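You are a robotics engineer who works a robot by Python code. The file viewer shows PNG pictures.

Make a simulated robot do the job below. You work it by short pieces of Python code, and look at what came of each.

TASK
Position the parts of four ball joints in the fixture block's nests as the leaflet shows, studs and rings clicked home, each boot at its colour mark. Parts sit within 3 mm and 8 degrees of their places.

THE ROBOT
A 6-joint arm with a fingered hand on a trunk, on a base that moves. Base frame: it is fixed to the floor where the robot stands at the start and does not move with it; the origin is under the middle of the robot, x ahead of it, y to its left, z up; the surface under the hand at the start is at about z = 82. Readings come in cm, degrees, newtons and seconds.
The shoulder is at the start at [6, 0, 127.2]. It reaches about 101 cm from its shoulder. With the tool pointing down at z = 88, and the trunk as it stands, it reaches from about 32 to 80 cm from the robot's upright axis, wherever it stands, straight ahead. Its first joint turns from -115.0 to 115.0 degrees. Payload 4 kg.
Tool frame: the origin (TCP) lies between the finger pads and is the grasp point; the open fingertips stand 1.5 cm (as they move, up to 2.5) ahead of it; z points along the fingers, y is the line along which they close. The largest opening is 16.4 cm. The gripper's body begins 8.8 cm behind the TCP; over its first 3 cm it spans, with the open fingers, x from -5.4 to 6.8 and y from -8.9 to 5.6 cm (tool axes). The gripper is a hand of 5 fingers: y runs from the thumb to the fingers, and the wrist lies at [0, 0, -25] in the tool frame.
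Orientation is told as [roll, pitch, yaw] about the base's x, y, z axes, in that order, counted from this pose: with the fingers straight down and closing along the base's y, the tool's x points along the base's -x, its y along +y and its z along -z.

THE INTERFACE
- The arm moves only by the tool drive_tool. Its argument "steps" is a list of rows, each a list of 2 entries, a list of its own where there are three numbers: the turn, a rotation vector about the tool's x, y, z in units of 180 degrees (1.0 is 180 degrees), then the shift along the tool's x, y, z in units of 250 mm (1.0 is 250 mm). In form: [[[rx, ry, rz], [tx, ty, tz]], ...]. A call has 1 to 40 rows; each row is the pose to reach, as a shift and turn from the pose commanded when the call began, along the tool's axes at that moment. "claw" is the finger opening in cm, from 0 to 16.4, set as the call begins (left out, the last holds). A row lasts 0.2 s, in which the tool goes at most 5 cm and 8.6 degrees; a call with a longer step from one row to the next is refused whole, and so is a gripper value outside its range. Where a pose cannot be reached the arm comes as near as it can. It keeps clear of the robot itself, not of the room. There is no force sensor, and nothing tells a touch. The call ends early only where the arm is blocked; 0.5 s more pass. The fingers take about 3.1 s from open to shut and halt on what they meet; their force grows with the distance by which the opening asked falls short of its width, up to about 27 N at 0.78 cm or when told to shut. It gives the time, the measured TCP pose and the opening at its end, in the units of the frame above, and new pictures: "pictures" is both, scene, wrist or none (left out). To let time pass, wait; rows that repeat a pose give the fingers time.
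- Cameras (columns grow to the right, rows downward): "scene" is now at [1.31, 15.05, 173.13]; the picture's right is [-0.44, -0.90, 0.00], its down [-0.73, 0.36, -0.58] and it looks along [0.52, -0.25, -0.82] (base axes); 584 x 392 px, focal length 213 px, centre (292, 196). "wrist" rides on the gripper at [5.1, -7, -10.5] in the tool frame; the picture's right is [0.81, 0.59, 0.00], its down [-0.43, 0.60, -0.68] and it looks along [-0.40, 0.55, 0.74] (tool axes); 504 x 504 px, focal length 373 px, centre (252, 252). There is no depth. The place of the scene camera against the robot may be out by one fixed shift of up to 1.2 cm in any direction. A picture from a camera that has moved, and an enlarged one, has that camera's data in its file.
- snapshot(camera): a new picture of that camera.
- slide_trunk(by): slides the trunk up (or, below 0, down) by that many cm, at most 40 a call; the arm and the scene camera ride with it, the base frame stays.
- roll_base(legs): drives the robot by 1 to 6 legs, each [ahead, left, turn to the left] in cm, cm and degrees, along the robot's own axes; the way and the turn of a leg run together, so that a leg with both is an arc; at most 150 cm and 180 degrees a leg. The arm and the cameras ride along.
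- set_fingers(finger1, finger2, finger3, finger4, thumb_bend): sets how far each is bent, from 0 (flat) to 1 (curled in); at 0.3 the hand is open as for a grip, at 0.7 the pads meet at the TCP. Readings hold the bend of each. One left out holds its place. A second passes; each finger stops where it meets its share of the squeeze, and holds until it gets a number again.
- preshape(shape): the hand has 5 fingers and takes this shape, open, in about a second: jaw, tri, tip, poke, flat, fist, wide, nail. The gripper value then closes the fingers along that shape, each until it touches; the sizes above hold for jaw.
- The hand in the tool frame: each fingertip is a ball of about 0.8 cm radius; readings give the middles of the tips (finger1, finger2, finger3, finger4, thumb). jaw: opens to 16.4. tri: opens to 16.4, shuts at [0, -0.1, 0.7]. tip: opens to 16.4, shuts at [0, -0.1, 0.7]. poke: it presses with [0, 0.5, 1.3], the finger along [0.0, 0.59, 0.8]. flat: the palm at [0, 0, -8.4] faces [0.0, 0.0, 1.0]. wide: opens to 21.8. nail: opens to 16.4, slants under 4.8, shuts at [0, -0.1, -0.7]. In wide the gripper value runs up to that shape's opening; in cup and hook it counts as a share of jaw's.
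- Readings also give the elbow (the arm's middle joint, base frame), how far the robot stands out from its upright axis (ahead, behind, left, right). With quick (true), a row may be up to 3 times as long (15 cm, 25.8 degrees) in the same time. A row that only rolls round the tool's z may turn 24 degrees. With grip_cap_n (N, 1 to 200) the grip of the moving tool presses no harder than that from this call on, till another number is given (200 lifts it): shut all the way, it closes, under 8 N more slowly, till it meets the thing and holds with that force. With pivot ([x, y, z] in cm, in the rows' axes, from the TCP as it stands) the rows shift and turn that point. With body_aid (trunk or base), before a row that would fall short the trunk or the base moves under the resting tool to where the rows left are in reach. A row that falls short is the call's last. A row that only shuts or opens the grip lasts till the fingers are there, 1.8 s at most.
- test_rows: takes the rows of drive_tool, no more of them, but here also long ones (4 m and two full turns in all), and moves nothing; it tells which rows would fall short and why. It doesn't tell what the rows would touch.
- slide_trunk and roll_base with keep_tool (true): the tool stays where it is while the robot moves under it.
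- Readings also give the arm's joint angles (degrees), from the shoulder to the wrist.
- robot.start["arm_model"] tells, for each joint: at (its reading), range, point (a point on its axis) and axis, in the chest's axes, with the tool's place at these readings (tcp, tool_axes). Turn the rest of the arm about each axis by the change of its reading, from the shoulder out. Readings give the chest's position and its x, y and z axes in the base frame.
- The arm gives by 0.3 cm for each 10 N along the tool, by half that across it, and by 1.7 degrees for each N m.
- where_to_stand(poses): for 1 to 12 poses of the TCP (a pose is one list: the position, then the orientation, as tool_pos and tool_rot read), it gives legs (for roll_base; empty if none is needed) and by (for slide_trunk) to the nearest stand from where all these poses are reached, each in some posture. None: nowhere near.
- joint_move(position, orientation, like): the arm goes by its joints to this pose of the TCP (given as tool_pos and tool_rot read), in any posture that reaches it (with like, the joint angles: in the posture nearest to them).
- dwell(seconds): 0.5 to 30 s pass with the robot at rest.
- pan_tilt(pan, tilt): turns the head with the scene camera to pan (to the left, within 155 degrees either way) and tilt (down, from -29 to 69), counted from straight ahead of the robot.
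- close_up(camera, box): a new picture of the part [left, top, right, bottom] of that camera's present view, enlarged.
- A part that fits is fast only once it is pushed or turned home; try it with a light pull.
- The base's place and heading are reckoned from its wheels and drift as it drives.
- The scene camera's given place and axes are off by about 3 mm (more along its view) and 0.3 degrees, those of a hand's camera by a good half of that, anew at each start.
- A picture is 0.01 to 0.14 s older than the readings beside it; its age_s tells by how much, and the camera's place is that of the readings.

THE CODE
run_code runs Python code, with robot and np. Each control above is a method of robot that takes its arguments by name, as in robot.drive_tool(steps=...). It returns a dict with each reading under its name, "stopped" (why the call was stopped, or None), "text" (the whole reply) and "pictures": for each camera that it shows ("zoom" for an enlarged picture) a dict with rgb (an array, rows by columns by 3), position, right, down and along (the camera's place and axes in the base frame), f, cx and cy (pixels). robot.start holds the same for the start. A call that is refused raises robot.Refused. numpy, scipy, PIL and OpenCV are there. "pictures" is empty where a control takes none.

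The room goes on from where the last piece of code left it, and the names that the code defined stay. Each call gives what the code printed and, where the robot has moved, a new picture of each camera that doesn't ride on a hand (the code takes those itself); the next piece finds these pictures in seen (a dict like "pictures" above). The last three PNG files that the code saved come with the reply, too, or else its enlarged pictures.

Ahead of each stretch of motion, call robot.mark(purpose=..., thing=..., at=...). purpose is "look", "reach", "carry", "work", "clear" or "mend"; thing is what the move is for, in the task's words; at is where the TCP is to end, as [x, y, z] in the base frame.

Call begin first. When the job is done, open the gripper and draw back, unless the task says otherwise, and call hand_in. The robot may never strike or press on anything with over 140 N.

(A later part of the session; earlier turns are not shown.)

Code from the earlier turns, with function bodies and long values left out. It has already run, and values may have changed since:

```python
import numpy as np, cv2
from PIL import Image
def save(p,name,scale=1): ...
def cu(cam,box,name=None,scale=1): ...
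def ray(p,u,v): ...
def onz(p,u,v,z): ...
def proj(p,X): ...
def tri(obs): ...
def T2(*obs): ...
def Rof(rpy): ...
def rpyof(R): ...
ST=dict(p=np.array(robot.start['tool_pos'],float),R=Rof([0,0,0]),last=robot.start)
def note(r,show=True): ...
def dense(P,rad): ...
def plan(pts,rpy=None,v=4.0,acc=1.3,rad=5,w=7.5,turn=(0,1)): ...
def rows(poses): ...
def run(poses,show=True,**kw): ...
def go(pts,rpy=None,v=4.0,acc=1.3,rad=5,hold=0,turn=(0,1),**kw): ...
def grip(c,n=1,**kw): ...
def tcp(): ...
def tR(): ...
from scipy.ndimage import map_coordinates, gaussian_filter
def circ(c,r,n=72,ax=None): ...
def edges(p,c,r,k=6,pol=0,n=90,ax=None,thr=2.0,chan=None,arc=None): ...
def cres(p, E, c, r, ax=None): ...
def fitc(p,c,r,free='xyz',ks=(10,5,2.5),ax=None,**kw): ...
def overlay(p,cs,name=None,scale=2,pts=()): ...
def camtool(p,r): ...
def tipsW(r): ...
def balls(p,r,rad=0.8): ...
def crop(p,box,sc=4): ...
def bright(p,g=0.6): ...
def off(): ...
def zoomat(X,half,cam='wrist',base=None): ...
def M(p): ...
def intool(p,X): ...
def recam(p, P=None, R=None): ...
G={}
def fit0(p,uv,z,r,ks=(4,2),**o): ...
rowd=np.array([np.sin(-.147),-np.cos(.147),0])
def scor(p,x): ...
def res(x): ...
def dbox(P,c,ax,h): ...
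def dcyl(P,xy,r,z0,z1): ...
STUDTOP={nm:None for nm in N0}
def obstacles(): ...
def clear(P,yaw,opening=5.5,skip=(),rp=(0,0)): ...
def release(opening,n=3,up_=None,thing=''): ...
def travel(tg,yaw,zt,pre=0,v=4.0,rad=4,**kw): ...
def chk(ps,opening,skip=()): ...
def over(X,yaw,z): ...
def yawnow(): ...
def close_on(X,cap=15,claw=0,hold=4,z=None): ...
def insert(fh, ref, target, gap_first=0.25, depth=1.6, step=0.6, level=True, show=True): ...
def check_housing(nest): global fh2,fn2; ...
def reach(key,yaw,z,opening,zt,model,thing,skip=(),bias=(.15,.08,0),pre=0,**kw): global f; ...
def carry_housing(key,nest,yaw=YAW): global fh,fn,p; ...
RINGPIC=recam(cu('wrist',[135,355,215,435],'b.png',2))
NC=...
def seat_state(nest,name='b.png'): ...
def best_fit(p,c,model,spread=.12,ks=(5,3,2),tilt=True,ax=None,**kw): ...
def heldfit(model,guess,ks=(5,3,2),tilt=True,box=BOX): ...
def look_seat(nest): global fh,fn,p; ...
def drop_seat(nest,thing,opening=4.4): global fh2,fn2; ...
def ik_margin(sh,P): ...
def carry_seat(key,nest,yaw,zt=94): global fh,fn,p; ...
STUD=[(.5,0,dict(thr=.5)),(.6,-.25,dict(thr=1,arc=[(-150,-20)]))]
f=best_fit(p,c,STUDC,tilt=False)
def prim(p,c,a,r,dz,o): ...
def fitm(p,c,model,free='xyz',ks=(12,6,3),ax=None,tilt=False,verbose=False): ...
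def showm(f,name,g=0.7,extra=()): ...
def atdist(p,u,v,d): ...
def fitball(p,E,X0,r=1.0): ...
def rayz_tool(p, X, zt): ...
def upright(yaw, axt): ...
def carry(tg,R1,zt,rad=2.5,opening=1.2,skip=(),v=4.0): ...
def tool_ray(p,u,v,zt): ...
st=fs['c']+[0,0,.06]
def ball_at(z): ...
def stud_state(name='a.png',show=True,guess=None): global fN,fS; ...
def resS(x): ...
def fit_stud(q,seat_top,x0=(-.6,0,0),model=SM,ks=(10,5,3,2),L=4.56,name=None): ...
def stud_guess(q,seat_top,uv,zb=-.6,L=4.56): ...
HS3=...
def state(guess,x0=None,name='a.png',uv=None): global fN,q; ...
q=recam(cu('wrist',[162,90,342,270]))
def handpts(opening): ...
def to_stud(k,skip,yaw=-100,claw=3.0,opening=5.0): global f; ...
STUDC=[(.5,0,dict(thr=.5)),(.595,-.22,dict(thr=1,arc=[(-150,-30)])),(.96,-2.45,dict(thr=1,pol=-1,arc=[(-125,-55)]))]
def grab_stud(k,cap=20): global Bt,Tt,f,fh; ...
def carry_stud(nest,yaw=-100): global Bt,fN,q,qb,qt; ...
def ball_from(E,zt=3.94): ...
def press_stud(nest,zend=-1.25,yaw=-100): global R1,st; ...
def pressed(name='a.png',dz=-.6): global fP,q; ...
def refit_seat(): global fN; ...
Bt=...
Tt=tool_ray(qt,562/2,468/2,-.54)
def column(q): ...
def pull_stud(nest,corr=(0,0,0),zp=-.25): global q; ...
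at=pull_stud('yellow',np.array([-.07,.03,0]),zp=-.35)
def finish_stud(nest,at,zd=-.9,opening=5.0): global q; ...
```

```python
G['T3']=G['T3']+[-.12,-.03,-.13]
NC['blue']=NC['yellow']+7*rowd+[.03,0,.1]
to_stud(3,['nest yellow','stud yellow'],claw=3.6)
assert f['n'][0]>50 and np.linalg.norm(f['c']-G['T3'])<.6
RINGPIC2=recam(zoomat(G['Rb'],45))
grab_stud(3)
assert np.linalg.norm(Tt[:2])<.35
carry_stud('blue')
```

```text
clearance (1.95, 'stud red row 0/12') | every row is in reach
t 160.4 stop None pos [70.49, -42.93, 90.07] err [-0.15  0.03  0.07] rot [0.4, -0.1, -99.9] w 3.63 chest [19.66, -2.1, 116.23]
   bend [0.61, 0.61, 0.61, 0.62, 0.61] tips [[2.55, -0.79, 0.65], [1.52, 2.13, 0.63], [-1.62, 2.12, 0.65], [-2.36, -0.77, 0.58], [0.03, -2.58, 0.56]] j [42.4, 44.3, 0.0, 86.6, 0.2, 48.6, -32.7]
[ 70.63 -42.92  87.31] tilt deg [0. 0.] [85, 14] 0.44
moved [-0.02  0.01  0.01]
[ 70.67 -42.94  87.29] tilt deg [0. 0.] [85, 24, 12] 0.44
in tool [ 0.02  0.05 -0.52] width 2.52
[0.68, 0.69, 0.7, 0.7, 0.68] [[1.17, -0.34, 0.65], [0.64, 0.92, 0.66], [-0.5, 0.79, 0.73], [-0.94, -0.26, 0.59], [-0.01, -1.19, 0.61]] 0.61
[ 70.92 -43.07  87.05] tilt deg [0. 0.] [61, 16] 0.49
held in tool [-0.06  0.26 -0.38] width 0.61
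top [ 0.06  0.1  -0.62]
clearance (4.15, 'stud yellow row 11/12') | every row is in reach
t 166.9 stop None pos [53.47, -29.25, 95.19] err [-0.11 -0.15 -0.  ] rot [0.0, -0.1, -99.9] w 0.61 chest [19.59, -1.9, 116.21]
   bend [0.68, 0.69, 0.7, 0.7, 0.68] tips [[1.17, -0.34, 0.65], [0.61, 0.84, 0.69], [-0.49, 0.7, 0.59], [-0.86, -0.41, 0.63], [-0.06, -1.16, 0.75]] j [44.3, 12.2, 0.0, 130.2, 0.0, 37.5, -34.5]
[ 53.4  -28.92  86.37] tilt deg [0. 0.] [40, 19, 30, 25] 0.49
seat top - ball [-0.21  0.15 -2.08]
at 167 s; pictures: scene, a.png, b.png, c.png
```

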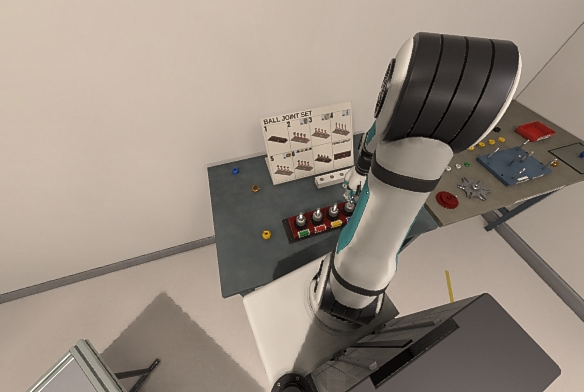

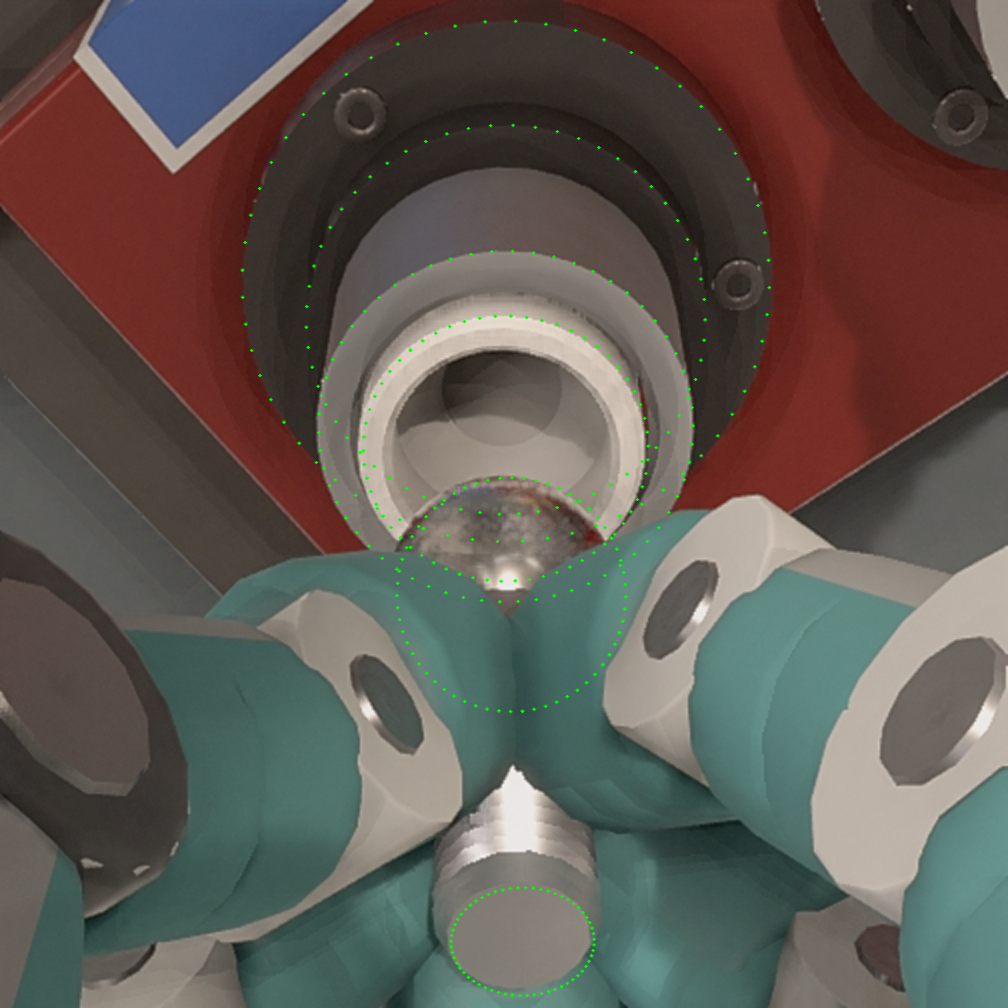

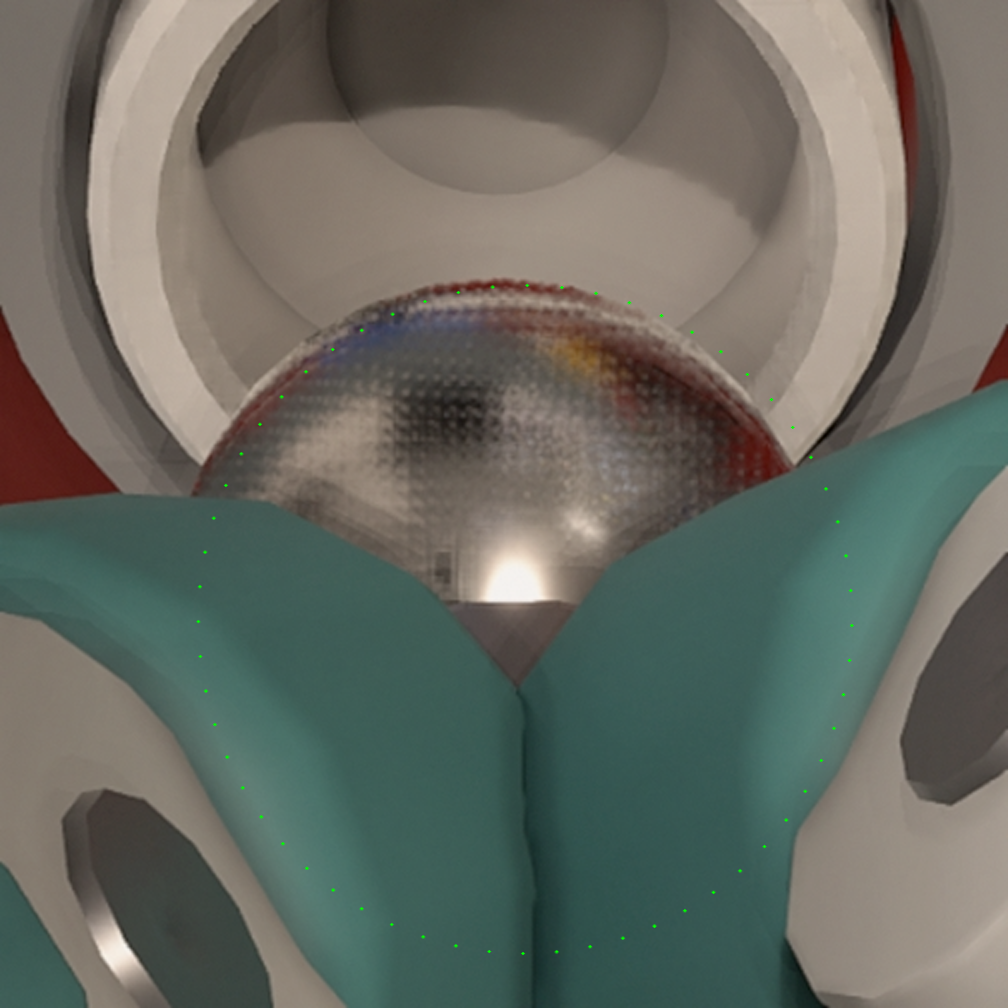

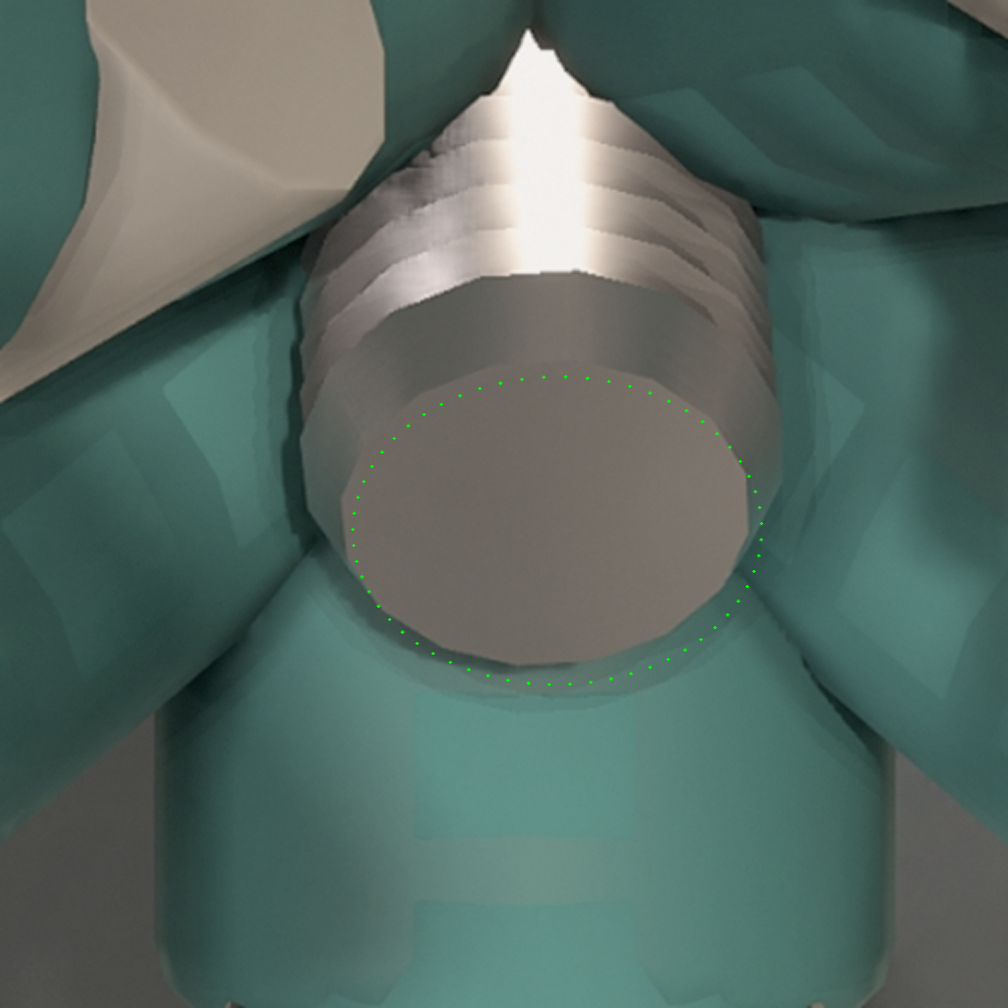

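```python
refit_seat()
Bt=ball_from([(192,492),(212,450),(255,388),(310,337),(370,305),(430,286),(500,278),(570,287),(640,311),(700,349),(750,397),(795,465)],zt=3.98)
Tt=tool_ray(qt,545/2,513/2,-.58); print(Bt,Tt,np.degrees((Tt-Bt)[:2]/4.56))
fN['c']=fN['c']+[-.04,.03,0]
press_stud('blue',zend=-1.3)
```

```text
[ 53.39 -28.89  86.46] tilt deg [0. 0.] [40, 29] 0.26
[ 53.34 -28.92  89.21] tilt deg [0. 0.] [50] 0.28
ball res [-0.8 -0.3 -0.3 -0.7  0.3  0.6  0.3  0.7  0.2  0.1 -0.5 -1.4]
[-0.03 -0.03  3.98] [ 0.06  0.05 -0.58] [1.1  1.02]
t 169.5 stop None pos [53.18, -29.0, 92.53] err [-0.07 -0.07  0.59] rot [1.4, 0.9, -99.8] w 0.61 chest [19.55, -1.85, 116.22]
   bend [0.68, 0.69, 0.7, 0.7, 0.68] tips [[1.26, -0.35, 0.61], [0.61, 0.84, 0.69], [-0.49, 0.7, 0.59], [-0.95, -0.38, 0.56], [-0.06, -1.16, 0.75]] j [45.4, 15.2, 0.0, 131.6, 2.9, 32.5, -38.0]
[ 53.5  -29.13  84.23] tilt deg [0. 0.] [0, 16, 25, 1] 0.56
[ 53.24 -28.85  92.58] tilt deg [0. 0.] [88, 6] 0.41
ball (if unslipped) - seat top [-0.2   0.23  0.93] arm gives [ 0.2  -0.23 -2.23] top in tool [ 0.09 -0.02 -0.64] [ 0.08  0.   -0.62]
at 169 s; pictures: scene, a.png
```

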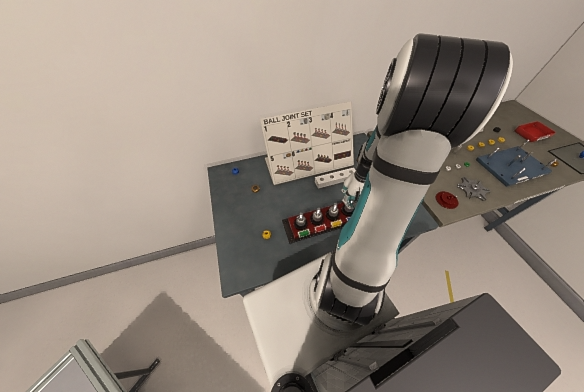

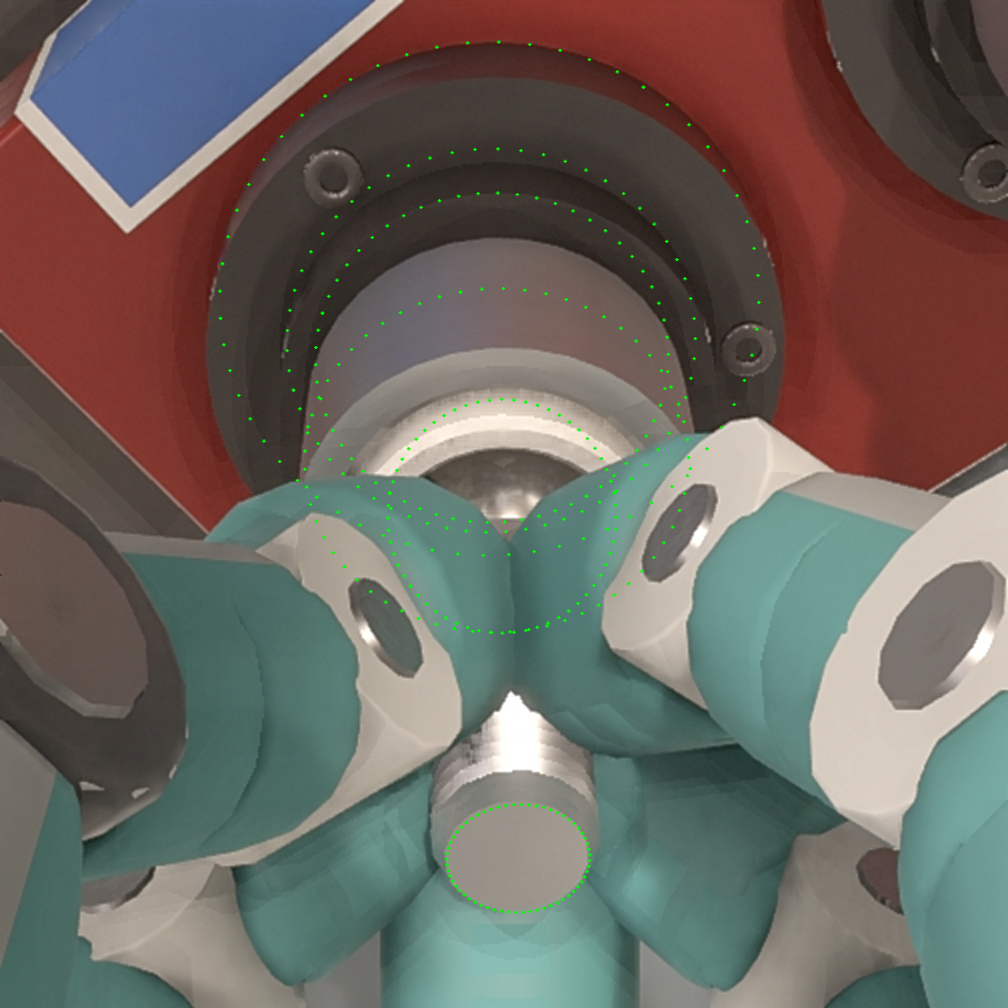

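```python
fl=fitm(q,st-[0,0,3.35],HS3[2:],ks=(6,4,2),verbose=True)
Tw=ST['p']+ST['R']@np.array([.07,.02,-.6]); e=Tw-fl['c'];print('top - nest',e)
at=pull_stud('blue',np.r_[-e[:2]*.7,0],zp=-.3)
```

```text
[ 53.36 -28.93  85.9 ] tilt deg [0. 0.] [40, 28] 0.29
top - nest [-0.08  0.06  6.64]
t 170.6 stop None pos [53.03, -29.02, 92.92] err [-0.28 -0.05 -0.02] rot [1.2, 1.0, -100.0] w 0.6 chest [19.6, -1.91, 116.21]
   bend [0.68, 0.69, 0.7, 0.7, 0.68] tips [[1.26, -0.35, 0.61], [0.61, 0.84, 0.69], [-0.49, 0.7, 0.59], [-0.95, -0.38, 0.56], [-0.06, -1.16, 0.75]] j [45.4, 14.5, 0.0, 131.6, 2.7, 33.5, -37.8]
before ([174, 195, 199, 207, 229, 236], np.int64(224)) after ([163, 184, 186, 189, 195, 207], np.int64(224))
at 171 s; pictures: scene, a.png
```

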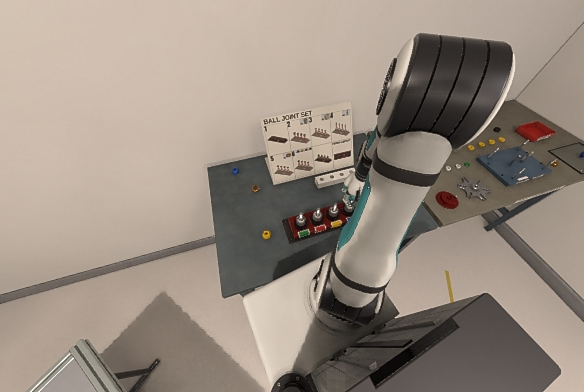

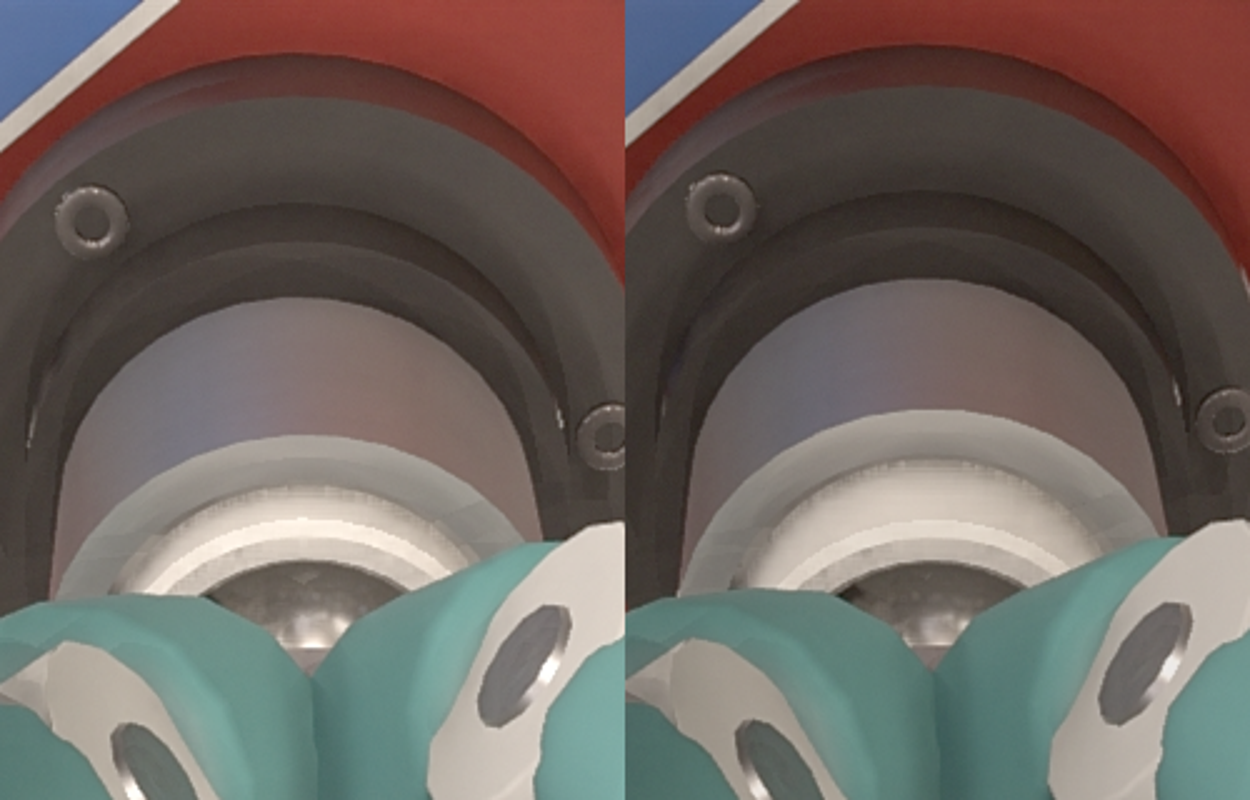

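```python
x,T,a=finish_stud('blue',at,zd=-.95,opening=5.4)
save(bright(RINGPIC2,.7),'a.png',2)
P=RINGPIC
GOLD=(1,0,-1)
c0=onz(P,499/2,566/2,82.85)
ri=fitc(P,c0,1.05,'xyr',ks=(8,4,2),pol=1);print('bore',ri['c'],ri['r'],ri['n'])
ro=fitc(P,ri['c'],1.73,'xyr',ks=(6,3,2),arc=[(20,160)],pol=-1);print('top outer',ro['c'],ro['r'],ro['n'])
c=ri['c']
overlay(bright(P,.6),[(c,ri['r']),(c-[0,0,.07],1.8),(c-[0,0,1.0],1.8),(c-[0,0,.5],ri['r']),(c-[0,0,1.0],1.45)],'c.png');
```

```text
[ 53.51 -29.01  88.81] tilt deg [0. 0.] [44, 20] 0.22
[ 53.49 -28.99  89.18] tilt deg [0. 0.] [53] 0.29
seat-housing [-0.02  0.02  0.37]
[ 53.48 -29.    93.05] tilt deg [0. 0.] [66, 30] 0.51
ball depth -0.65 tilt [-0.99  0.75] total 1.2 inl 150 / 167
bore [ 76.92 -53.87  82.85] 1.0758611935228 90
top outer [ 76.93 -53.87  82.85] 1.723979001124291 40
at 173 s; pictures: scene, b.png, a.png, c.png
```

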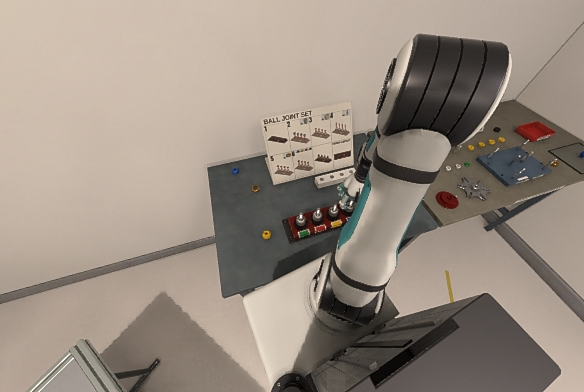

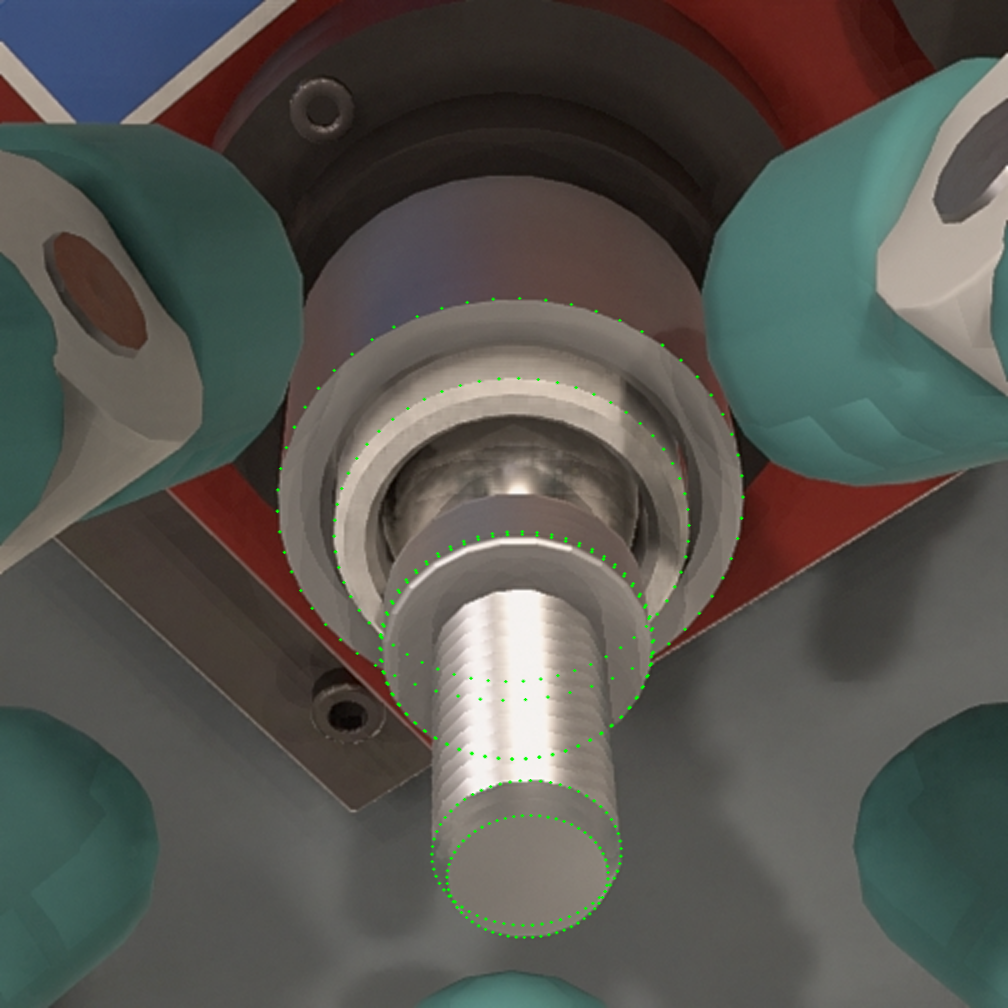

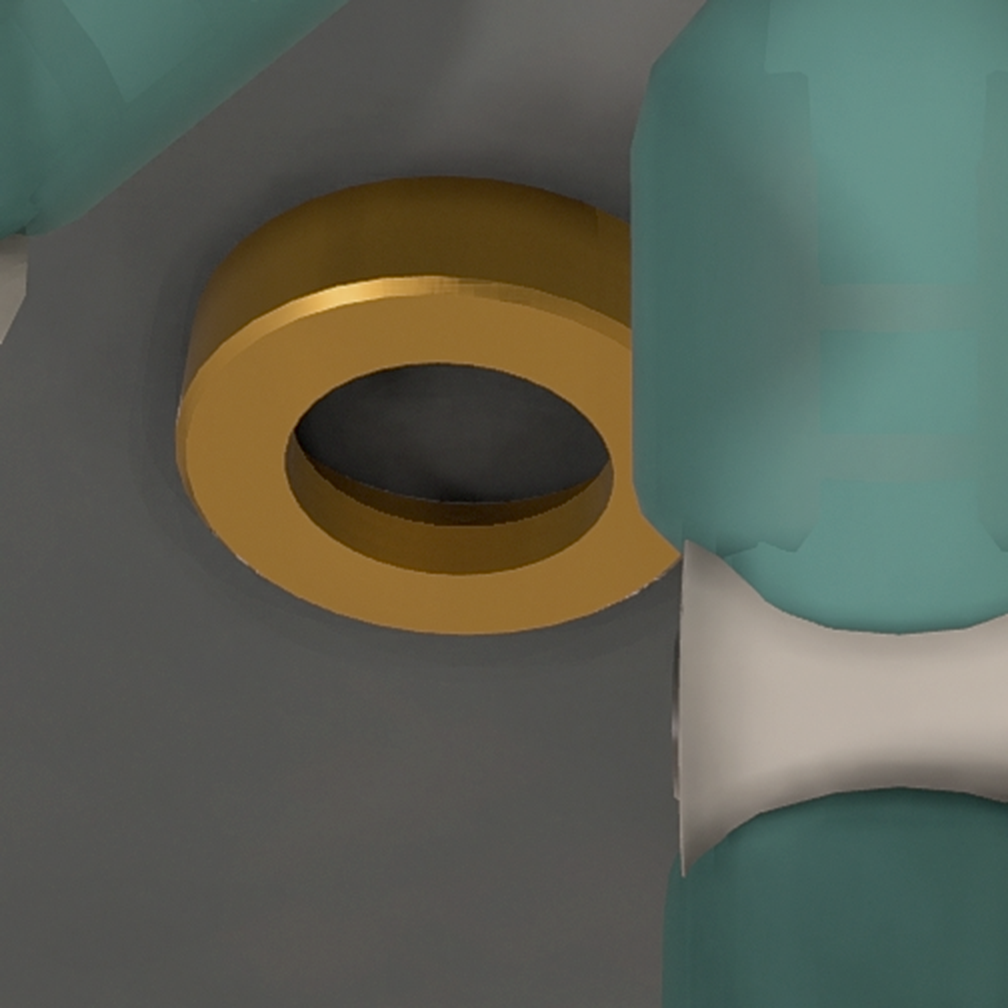

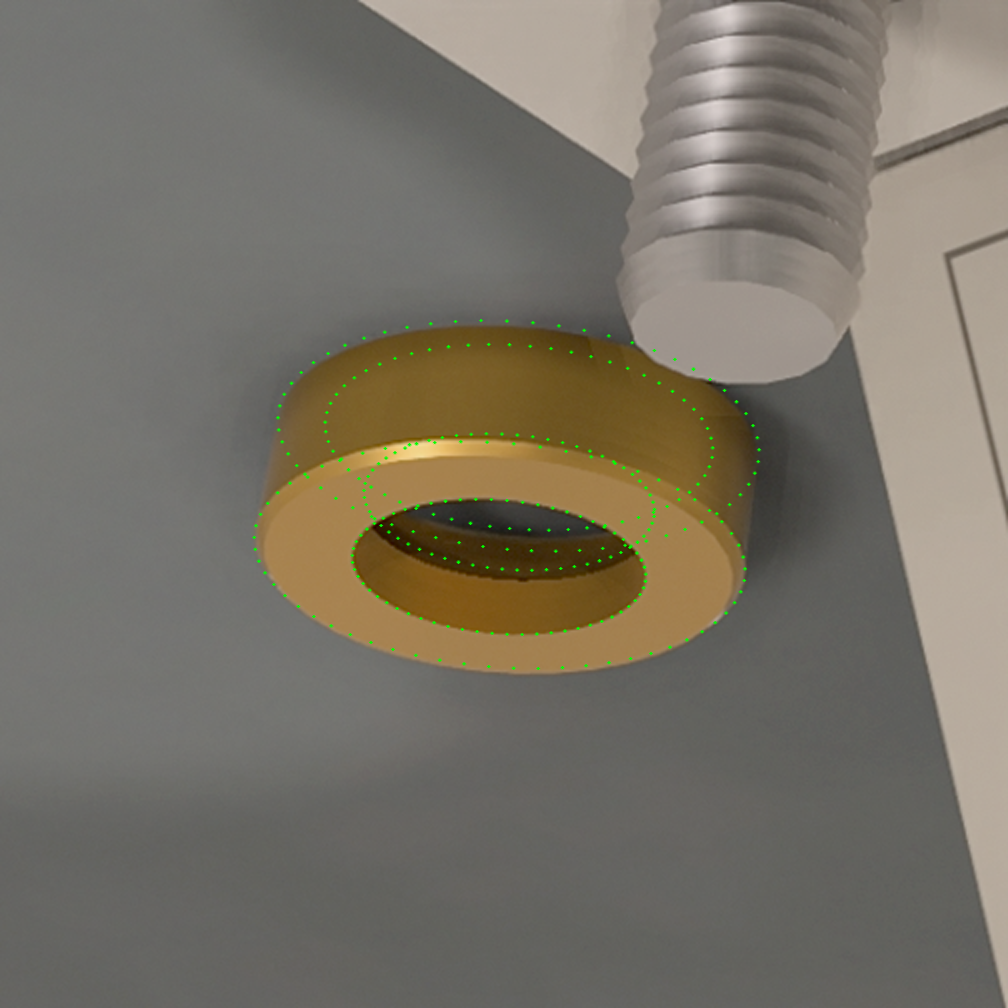

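```python
RING=[(1.08,0,dict(chan=(1,0,-1),pol=1,thr=2)),(1.8,-.07,dict(thr=2,arc=[(-140,-40)],pol=-1)),(1.73,0,dict(chan=(1,0,-1),pol=-1,thr=2,arc=[(40,140)])),(1.8,-.97,dict(chan=(1,0,-1),pol=-1,thr=1.5,arc=[(-140,-40)]))]
for k in ('Ra','Rb','Rc','Rd'): G[k][2]=82.85
def to_part(key,yaw,z,opening,thing,skip,zt=96.5,claw=None,zend=83.5):
    tg=over(G[key],yaw,z)
    robot.mark(purpose='reach',thing=thing,at=[float(tg[0]),float(tg[1]),zend])
    ps=travel(tg,yaw,zt,rad=3)
    c,t=chk(ps,opening,skip=list(skip)+[key]); assert c>.3 and 'every' in t
    run(ps,**({} if claw is None else dict(claw=claw)))
to_part('Rd',-100,87,5.4,'first ring',['nest blue','stud blue'])
pA=recam(cu('wrist',[182,105,322,245]));save(bright(pA,.8),'b.png',2)
f=best_fit(pA,G['Rd'],RING[:1],tilt=False,spread=.25,ks=(10,5,3));print(f['c']-G['Rd'])
for m in RING:
    g=fitc(pA,f['c']+[0,0,m[1]],m[0],'xyr',ks=(4,2),**m[2]);print(m[:2],g['c'],round(g['r'],3),g['n'])
showm(dict(f,model=RING),'a.png');
```

```text
clearance (1.81, 'stud yellow row 0/13') | every row is in reach
t 177.0 stop None pos [54.06, -56.54, 87.08] err [-0.32 -0.17  0.08] rot [0.1, 0.1, -99.8] w 5.36 chest [19.65, -2.12, 116.22]
   bend [0.57, 0.57, 0.57, 0.57, 0.57] tips [[3.29, -1.02, 0.74], [2.15, 2.81, 0.58], [-2.06, 2.84, 0.62], [-3.3, -1.13, 0.63], [0.07, -3.55, 0.73]] j [62.5, 48.6, 0.0, 83.9, 0.3, 47.4, -52.9]
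[ 54.21 -56.29  82.61] tilt deg [0. 0.] [90] 0.17
[-0.18  0.06 -0.24]
(1.08, 0) [ 54.21 -56.29  82.61] 1.08 90
(1.8, -0.07) [ 54.21 -56.28  82.54] 1.81 24
(1.73, 0) [ 54.19 -56.28  82.61] 1.75 27
(1.8, -0.97) [ 54.21 -56.29  81.64] 1.805 24
at 177 s; pictures: scene, b.png, a.png
```

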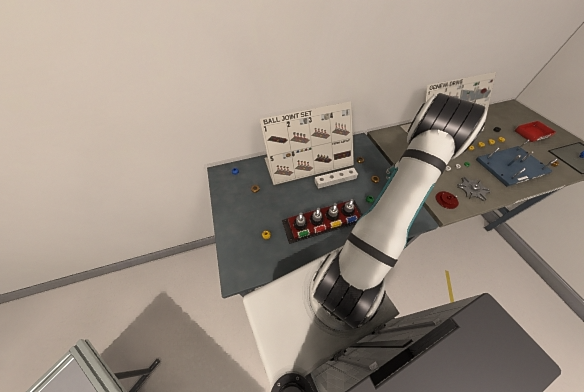

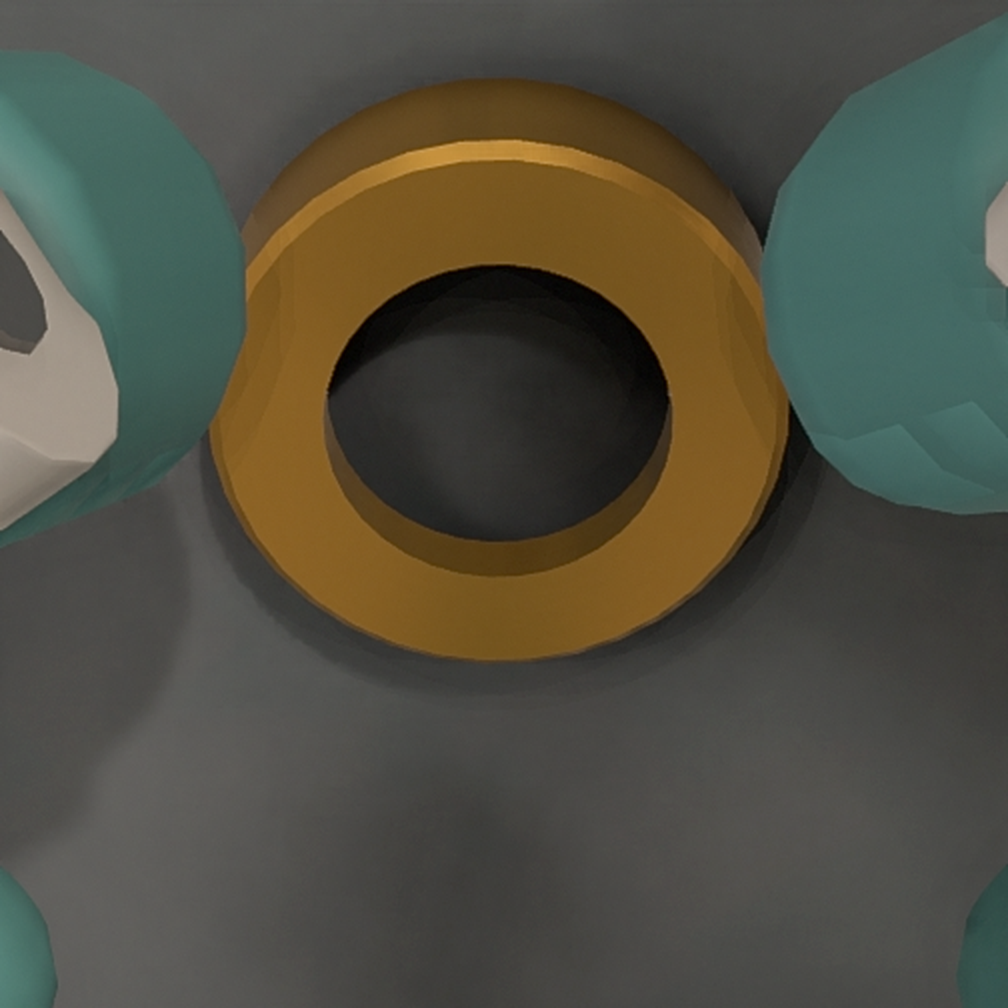

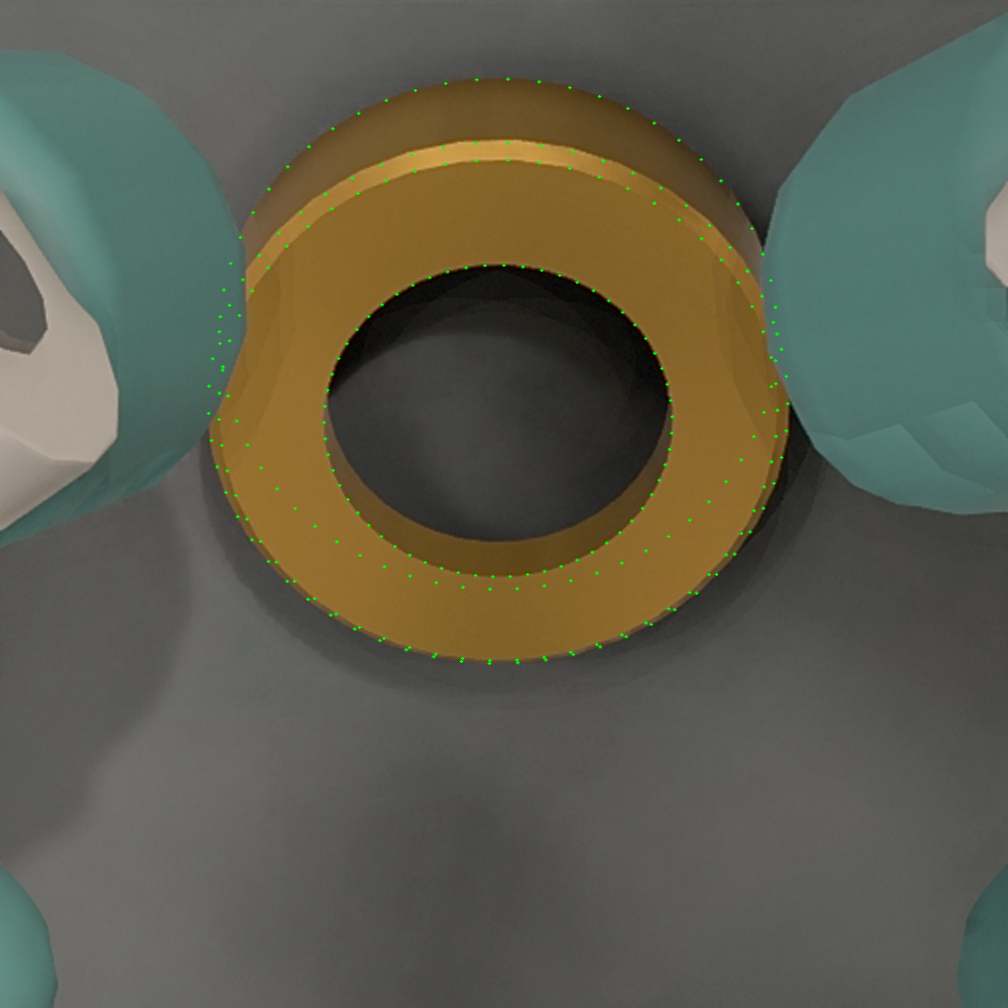

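```python
RING=[(1.075,0,dict(chan=(1,0,-1),pol=1,thr=2)),(1.8,-.085,dict(thr=2,arc=[(-125,-55)],pol=-1)),(1.8,-.98,dict(chan=(1,0,-1),pol=-1,thr=1.5,arc=[(-125,-55)]))]
fA=fitm(pA,f['c'],RING,ks=(4,2),verbose=True)
go([over(fA['c'],-100,fA['c'][2]+.95)],v=1.6,acc=.8,claw=5.0)
pB=recam(cu('wrist',[172,130,332,290]))
f=best_fit(pB,fA['c'],RING,tilt=False);print('in tool',intool(pB,f['c']));showm(f,'a.png')
print(tri([(pA,*proj(pA,fA['c'])[0]),(pB,*proj(pB,f['c'])[0])]))
```

```text
[ 54.19 -56.26  82.67] tilt deg [0. 0.] [90, 18, 18] 0.28
t 178.3 stop None pos [53.98, -56.26, 83.79] err [-0.2   0.03  0.17] rot [0.1, 0.1, -99.8] w 5.03 chest [19.66, -2.13, 116.22]
   bend [0.58, 0.58, 0.58, 0.58, 0.58] tips [[3.07, -0.98, 0.71], [1.88, 2.59, 0.73], [-1.9, 2.78, 0.65], [-3.01, -1.04, 0.68], [-0.01, -3.36, 0.65]] j [62.5, 51.7, 0.0, 83.9, 0.3, 44.4, -52.9]
[ 54.1  -56.41  82.63] tilt deg [0. 0.] [90, 18, 18] 0.32
in tool [-0.13 -0.06  0.98]
(array([ 54.06, -56.25,  82.83]), [0.08, 0.08])
at 178 s; pictures: scene, a.png
```

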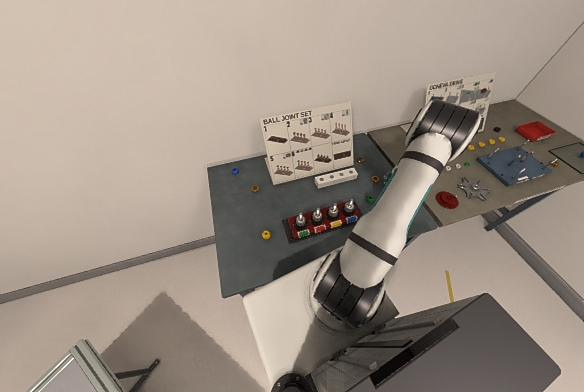

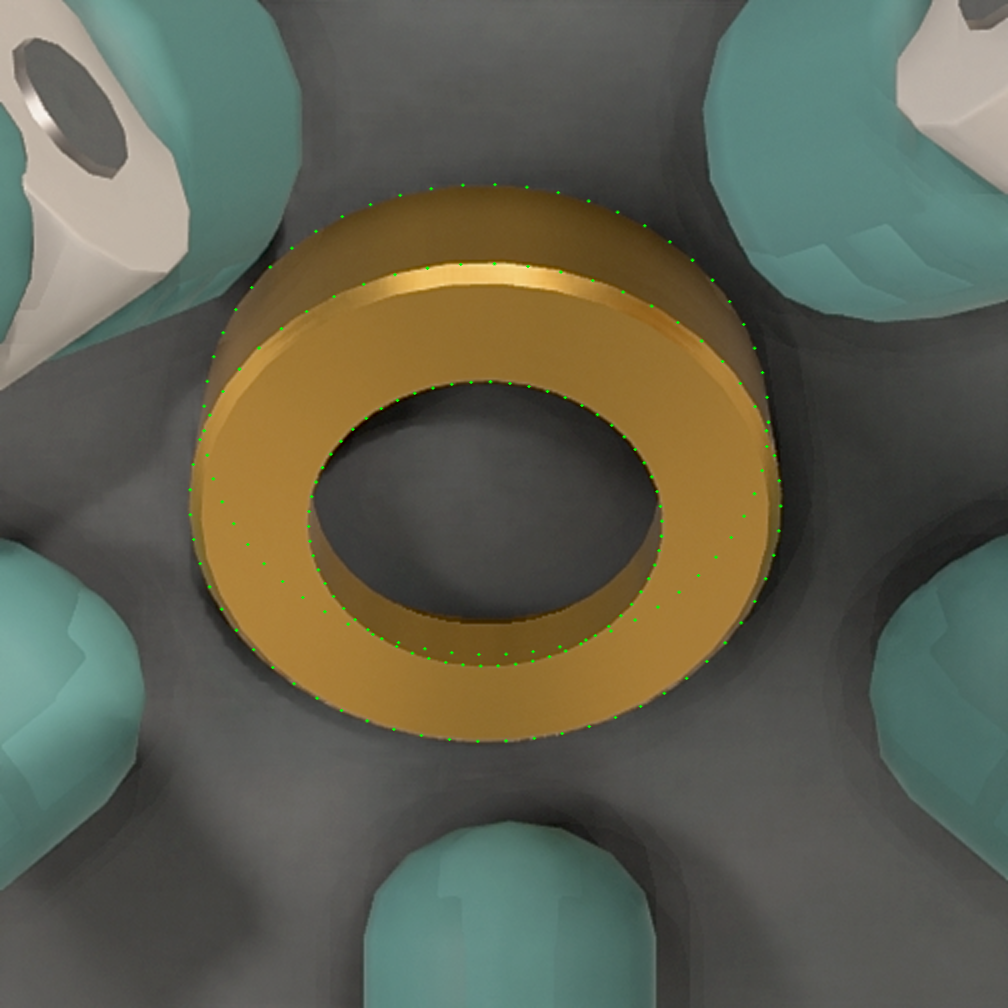

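```python
fB=f
go([over(fB['c'],-100,fB['c'][2]+.52)],claw=4.4)
p=recam(cu('wrist',[172,130,332,290]))
f=best_fit(p,fB['c'],RING,tilt=False);print('in tool',intool(p,f['c']));showm(f,'a.png');
```

```text
t 178.9 stop None pos [53.91, -56.48, 83.32] err [-0.19 -0.04  0.17] rot [0.1, 0.1, -99.8] w 4.53 chest [19.65, -2.12, 116.22]
   bend [0.62, 0.62, 0.62, 0.62, 0.59] tips [[2.57, -0.82, 0.46], [1.52, 2.12, 0.49], [-1.56, 2.11, 0.48], [-2.41, -0.8, 0.39], [0.02, -2.76, 0.49]] j [62.6, 52.4, 0.0, 83.3, 0.2, 44.3, -53.0]
[ 54.12 -56.51  82.56] tilt deg [0. 0.] [90, 14, 7] 0.27
in tool [-0.07  0.04  0.6 ]
at 179 s; pictures: scene, a.png
```

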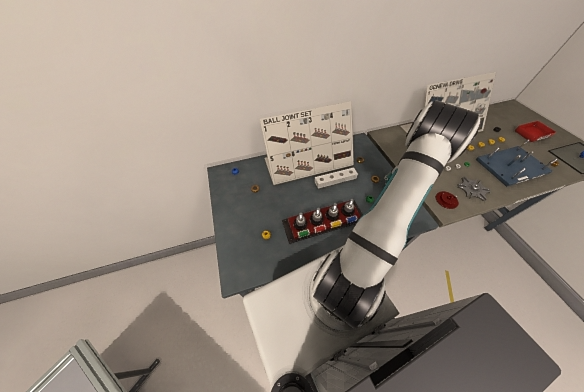

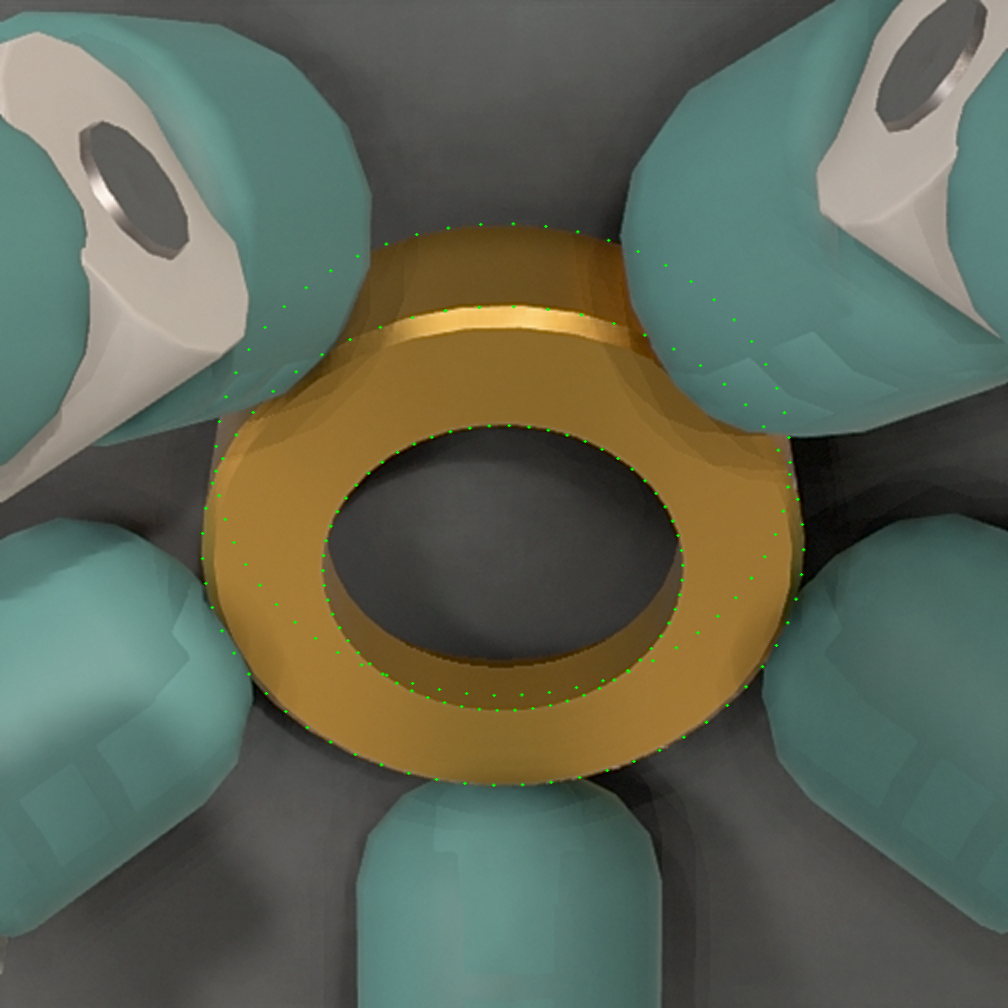

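```python
grip(0.0,n=1,grip_cap_n=14)
fh=heldfit(RING,[0,0,.6],box=[172,130,332,290]); showm(fh,'b.png')
robot.mark(purpose='carry',thing='first ring onto the joint at the blue mark',at=[53.5,-29,90.5])
a=ST['p'].copy()
run([(a+[0,0,z],ST['R']) for z in (.3,.9,1.7)])
fh=heldfit(RING,fh['t'],box=[172,130,332,290]); showm(fh,'a.png');
```

```text
t 179.6 stop None pos [53.92, -56.48, 83.35] err [-0.18 -0.04  0.2 ] rot [0.1, 0.1, -99.8] w 3.92 chest [19.64, -2.11, 116.22]
   bend [0.64, 0.64, 0.64, 0.64, 0.61] tips [[2.18, -0.75, 0.36], [1.3, 1.65, 0.46], [-1.33, 1.83, 0.44], [-2.29, -0.69, 0.48], [0.01, -2.38, 0.47]] j [62.6, 52.3, 0.0, 83.3, 0.2, 44.3, -53.0]
[ 54.11 -56.57  82.51] tilt deg [0.03 0.23] [90, 9, 8] 0.24
held in tool [-0.13  0.04  0.65] width 3.92
t 180.6 stop None pos [53.9, -56.47, 84.88] err [-0.2  -0.03  0.03] rot [0.1, 0.1, -99.8] w 3.76 chest [19.66, -2.13, 116.22]
   bend [0.65, 0.66, 0.66, 0.65, 0.62] tips [[1.95, -0.69, 0.41], [1.3, 1.47, 0.27], [-1.25, 1.49, 0.32], [-2.0, -0.73, 0.43], [-0.01, -2.01, 0.27]] j [62.5, 50.6, 0.0, 83.9, 0.3, 45.4, -52.9]
[ 54.03 -56.55  83.71] tilt deg [-0.45  0.38] [41, 6, 11] 0.27
held in tool [-0.12 -0.04  1.15] width 3.76
at 181 s; pictures: scene, b.png, a.png
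```

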